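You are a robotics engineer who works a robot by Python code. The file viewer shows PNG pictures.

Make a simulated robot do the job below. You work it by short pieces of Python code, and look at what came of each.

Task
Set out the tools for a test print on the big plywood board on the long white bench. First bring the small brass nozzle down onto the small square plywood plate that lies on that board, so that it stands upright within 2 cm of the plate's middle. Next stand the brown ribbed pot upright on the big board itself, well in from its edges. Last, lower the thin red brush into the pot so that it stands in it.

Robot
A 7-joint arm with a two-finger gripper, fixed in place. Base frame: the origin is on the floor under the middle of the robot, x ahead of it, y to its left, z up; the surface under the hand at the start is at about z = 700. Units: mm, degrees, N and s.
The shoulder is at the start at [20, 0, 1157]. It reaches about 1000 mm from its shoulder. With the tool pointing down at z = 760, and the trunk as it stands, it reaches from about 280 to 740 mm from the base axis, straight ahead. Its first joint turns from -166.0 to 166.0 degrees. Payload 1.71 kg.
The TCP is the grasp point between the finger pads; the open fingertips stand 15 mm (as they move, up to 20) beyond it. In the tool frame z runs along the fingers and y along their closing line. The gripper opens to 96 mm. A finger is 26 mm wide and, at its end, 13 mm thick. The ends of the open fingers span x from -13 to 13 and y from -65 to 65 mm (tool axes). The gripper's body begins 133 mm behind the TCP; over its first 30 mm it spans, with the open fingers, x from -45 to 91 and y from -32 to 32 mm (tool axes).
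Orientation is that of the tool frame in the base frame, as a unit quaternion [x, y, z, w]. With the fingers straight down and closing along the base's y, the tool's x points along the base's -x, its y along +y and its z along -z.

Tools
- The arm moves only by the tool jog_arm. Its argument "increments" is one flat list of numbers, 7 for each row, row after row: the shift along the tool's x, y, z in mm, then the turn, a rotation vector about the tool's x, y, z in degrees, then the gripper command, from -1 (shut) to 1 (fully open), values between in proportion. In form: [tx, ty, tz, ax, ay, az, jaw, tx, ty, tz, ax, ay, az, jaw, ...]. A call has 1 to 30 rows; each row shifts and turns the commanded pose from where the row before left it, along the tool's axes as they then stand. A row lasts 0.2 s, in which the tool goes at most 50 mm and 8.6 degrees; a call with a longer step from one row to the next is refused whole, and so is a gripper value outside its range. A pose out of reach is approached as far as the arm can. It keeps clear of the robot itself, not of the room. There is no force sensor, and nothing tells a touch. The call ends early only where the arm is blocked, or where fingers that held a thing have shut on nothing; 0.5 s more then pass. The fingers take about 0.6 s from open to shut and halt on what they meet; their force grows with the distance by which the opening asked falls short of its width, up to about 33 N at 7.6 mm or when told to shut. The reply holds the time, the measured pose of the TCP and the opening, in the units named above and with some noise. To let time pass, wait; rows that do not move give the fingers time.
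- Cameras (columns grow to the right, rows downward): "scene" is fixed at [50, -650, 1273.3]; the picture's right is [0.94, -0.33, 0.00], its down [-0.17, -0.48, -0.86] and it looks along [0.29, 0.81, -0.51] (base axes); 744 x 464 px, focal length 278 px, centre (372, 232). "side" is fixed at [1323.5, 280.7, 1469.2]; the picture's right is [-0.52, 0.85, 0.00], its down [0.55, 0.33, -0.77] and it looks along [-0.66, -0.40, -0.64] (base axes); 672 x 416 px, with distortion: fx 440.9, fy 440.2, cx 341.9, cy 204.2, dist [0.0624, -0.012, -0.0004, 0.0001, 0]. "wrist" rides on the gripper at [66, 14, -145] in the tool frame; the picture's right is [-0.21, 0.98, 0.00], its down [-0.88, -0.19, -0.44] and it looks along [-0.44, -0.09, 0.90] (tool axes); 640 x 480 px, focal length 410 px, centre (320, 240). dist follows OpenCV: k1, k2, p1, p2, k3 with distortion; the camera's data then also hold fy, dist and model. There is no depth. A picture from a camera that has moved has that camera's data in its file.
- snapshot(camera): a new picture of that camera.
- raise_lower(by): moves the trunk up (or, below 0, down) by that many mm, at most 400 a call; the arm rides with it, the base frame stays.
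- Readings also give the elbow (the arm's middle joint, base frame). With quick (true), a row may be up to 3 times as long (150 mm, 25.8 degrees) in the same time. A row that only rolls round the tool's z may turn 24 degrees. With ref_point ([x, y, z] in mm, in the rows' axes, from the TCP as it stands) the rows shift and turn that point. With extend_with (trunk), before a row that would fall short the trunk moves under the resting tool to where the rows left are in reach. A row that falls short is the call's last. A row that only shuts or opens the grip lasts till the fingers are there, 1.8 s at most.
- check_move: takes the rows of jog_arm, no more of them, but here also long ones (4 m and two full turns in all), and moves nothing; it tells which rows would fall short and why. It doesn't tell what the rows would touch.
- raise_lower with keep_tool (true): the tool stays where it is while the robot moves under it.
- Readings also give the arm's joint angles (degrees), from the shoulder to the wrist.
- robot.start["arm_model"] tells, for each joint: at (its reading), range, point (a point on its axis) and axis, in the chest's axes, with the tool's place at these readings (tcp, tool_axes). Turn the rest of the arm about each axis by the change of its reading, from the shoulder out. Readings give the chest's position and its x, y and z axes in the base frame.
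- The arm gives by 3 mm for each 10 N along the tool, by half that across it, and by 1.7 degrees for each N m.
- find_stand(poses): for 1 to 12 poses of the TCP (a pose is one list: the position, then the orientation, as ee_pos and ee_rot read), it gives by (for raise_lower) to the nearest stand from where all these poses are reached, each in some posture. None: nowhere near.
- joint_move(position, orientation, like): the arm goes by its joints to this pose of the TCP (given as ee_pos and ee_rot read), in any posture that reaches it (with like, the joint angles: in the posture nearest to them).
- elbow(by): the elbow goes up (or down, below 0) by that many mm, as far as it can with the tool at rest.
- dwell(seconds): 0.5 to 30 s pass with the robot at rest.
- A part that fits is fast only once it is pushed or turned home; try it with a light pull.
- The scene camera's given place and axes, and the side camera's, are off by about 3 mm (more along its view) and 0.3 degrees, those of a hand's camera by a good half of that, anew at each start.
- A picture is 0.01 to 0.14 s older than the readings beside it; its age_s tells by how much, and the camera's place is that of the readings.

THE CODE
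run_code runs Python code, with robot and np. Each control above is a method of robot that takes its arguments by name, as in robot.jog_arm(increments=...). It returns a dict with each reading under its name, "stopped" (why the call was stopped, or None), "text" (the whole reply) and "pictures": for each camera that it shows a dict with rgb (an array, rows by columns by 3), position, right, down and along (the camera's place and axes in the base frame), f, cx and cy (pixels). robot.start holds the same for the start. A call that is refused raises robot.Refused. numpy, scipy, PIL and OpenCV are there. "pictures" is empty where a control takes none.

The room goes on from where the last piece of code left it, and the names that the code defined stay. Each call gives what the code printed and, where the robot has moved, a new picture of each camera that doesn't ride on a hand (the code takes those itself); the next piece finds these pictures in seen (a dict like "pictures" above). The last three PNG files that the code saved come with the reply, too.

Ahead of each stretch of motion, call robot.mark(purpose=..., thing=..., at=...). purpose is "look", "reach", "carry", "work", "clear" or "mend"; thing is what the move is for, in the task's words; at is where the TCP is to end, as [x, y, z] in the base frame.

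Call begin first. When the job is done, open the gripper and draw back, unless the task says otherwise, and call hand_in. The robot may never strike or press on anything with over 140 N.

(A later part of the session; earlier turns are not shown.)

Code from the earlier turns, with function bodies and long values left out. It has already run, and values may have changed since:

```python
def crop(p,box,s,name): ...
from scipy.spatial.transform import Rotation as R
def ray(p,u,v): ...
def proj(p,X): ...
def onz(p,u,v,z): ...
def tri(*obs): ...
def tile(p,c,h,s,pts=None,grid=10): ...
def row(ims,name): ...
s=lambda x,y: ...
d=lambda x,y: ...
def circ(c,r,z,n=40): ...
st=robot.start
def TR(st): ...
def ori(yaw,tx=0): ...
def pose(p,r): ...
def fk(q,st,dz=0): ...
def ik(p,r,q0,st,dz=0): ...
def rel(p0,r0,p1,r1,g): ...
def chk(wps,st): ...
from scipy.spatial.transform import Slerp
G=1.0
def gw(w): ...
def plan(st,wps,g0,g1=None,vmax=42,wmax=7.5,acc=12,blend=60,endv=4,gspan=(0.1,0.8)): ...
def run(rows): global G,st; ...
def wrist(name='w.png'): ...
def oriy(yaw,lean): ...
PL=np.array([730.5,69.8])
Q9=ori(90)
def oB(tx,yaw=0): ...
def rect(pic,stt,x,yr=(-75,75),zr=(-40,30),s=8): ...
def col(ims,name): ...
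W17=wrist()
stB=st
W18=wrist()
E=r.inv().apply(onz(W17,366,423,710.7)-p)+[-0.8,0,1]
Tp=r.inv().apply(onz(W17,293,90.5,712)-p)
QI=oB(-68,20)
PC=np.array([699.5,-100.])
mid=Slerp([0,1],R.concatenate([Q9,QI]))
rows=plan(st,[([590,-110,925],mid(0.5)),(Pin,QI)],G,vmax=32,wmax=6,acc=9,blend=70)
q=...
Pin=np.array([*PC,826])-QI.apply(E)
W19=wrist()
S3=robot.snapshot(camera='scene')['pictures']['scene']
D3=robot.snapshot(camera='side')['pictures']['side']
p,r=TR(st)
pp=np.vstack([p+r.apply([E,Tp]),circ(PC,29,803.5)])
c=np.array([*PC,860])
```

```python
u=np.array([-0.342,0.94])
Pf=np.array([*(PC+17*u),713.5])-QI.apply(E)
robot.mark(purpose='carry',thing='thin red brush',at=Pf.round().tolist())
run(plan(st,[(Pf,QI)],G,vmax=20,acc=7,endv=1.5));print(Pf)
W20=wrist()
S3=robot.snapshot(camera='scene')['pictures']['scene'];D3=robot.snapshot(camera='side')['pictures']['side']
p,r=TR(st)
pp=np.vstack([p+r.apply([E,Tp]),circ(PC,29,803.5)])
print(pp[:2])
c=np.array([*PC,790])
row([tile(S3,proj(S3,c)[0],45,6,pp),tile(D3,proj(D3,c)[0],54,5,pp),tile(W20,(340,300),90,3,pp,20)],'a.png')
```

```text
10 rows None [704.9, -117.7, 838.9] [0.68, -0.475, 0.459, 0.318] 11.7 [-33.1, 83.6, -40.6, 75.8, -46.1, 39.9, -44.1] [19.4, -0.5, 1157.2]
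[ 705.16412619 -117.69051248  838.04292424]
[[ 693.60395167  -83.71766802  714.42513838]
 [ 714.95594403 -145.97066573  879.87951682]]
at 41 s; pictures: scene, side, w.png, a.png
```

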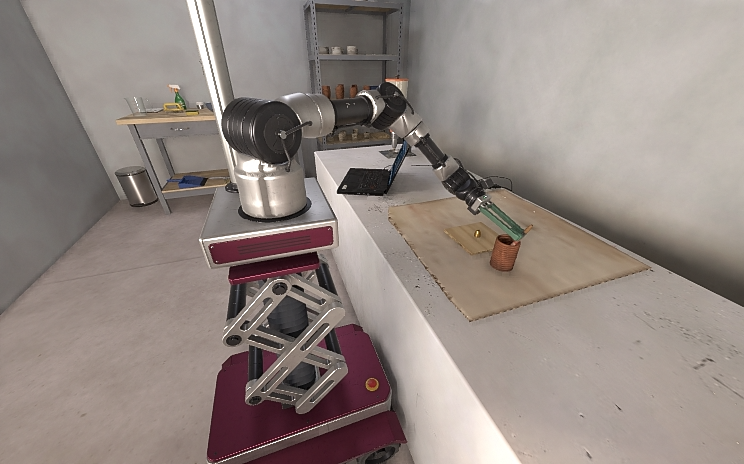

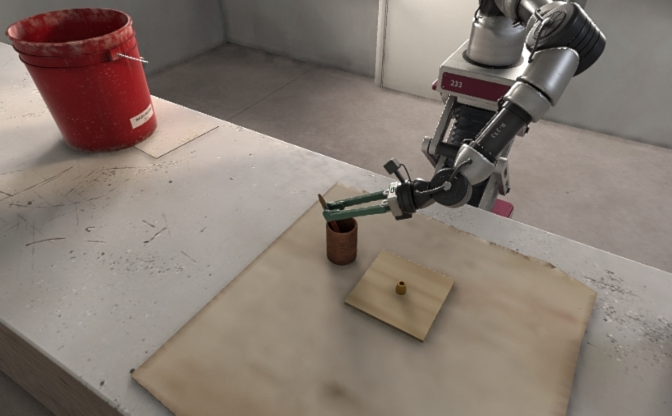

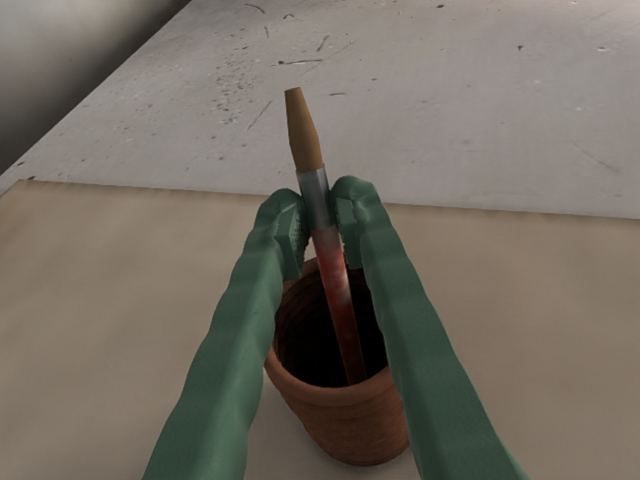

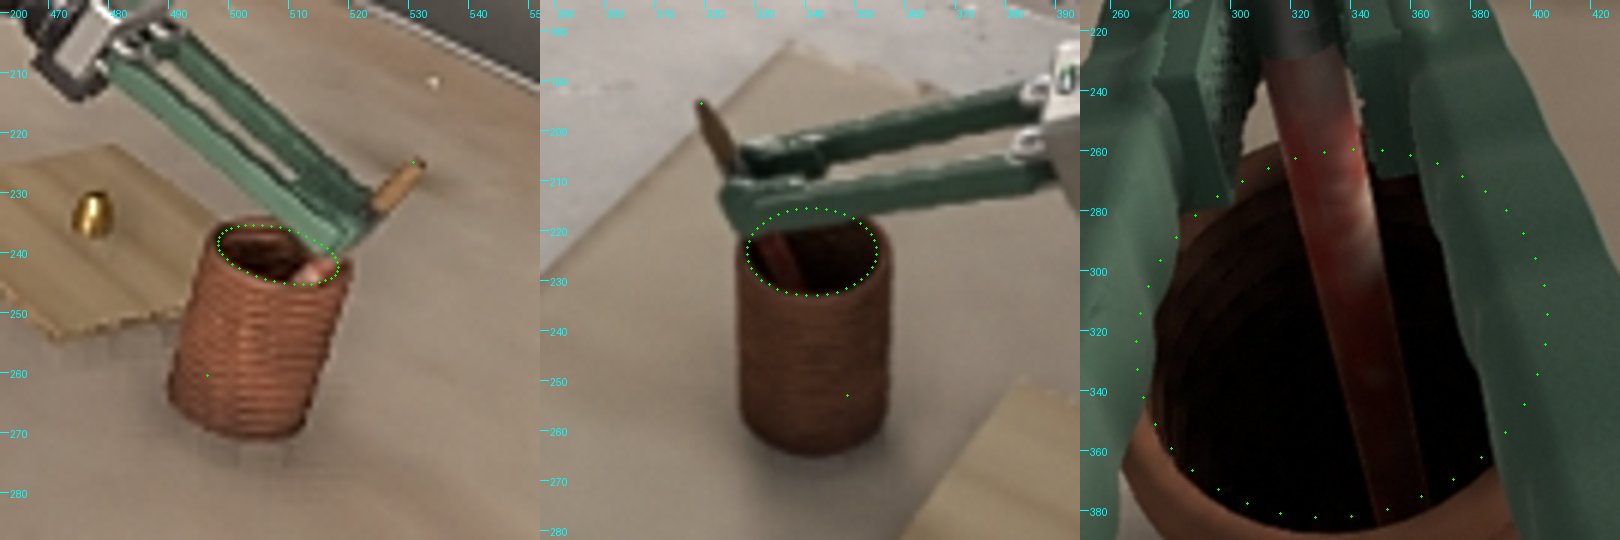

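```python
p,r=TR(st)
P1=p+QI.apply([0,0,-70]);P2=P1+QI.apply([0,0,-50])+[0,0,85]
robot.mark(purpose='clear',thing='thin red brush',at=P2.round().tolist())
rows=[[0,0,0,0,0,0,gw(45)]]+plan(st,[(P1,QI),(P2,QI)],gw(45),1.0,vmax=32,acc=9,gspan=(0.2,0.9))
run(rows)
W21=wrist()
S4=robot.snapshot(camera='scene')['pictures']['scene'];D4=robot.snapshot(camera='side')['pictures']['side']
pp=np.vstack([circ(PC,29,803.5),circ(PL,20,713.5,20)])
c=np.array([710,-30,770])
row([tile(S4,proj(S4,c)[0],55,6,pp),tile(D4,proj(D4,c)[0],82,4,pp)],'a.png')
```

```text
11 rows None [666.3, -12.9, 968.2] [0.679, -0.476, 0.456, 0.322] 96.2 [-45.0, 66.8, -39.7, 86.5, -44.0, 49.6, -50.7] [19.3, -0.6, 1156.6]
at 44 s; pictures: scene, side, w.png, a.png
```

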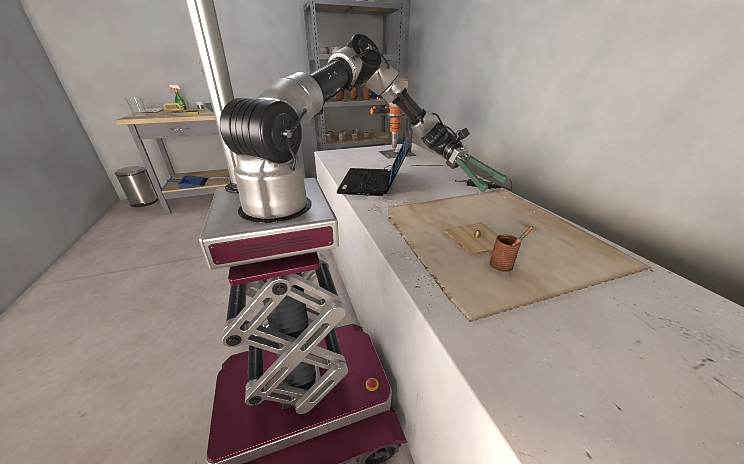

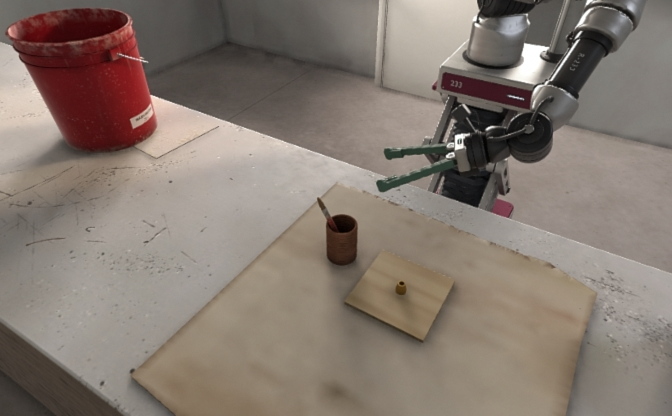

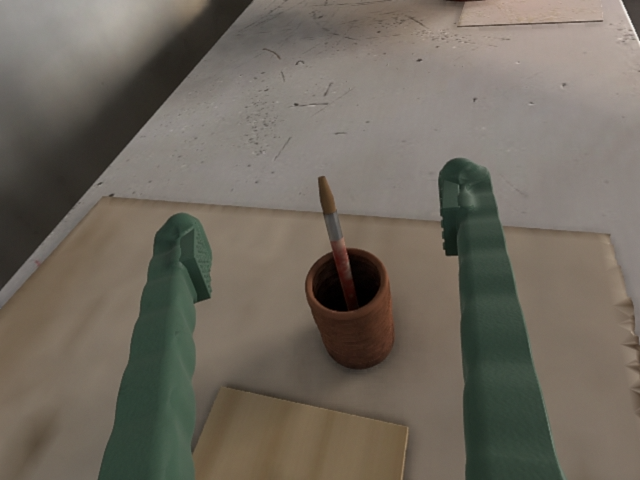

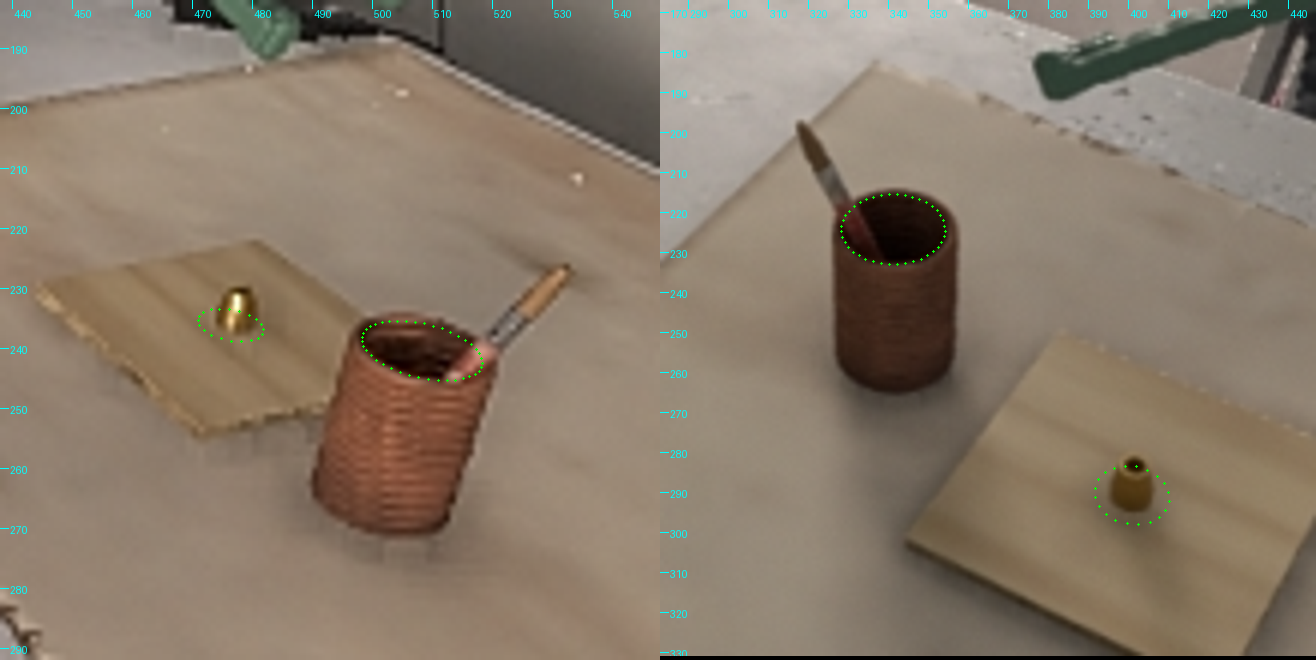

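Request:
hand_in()

```text
Handed in.
```

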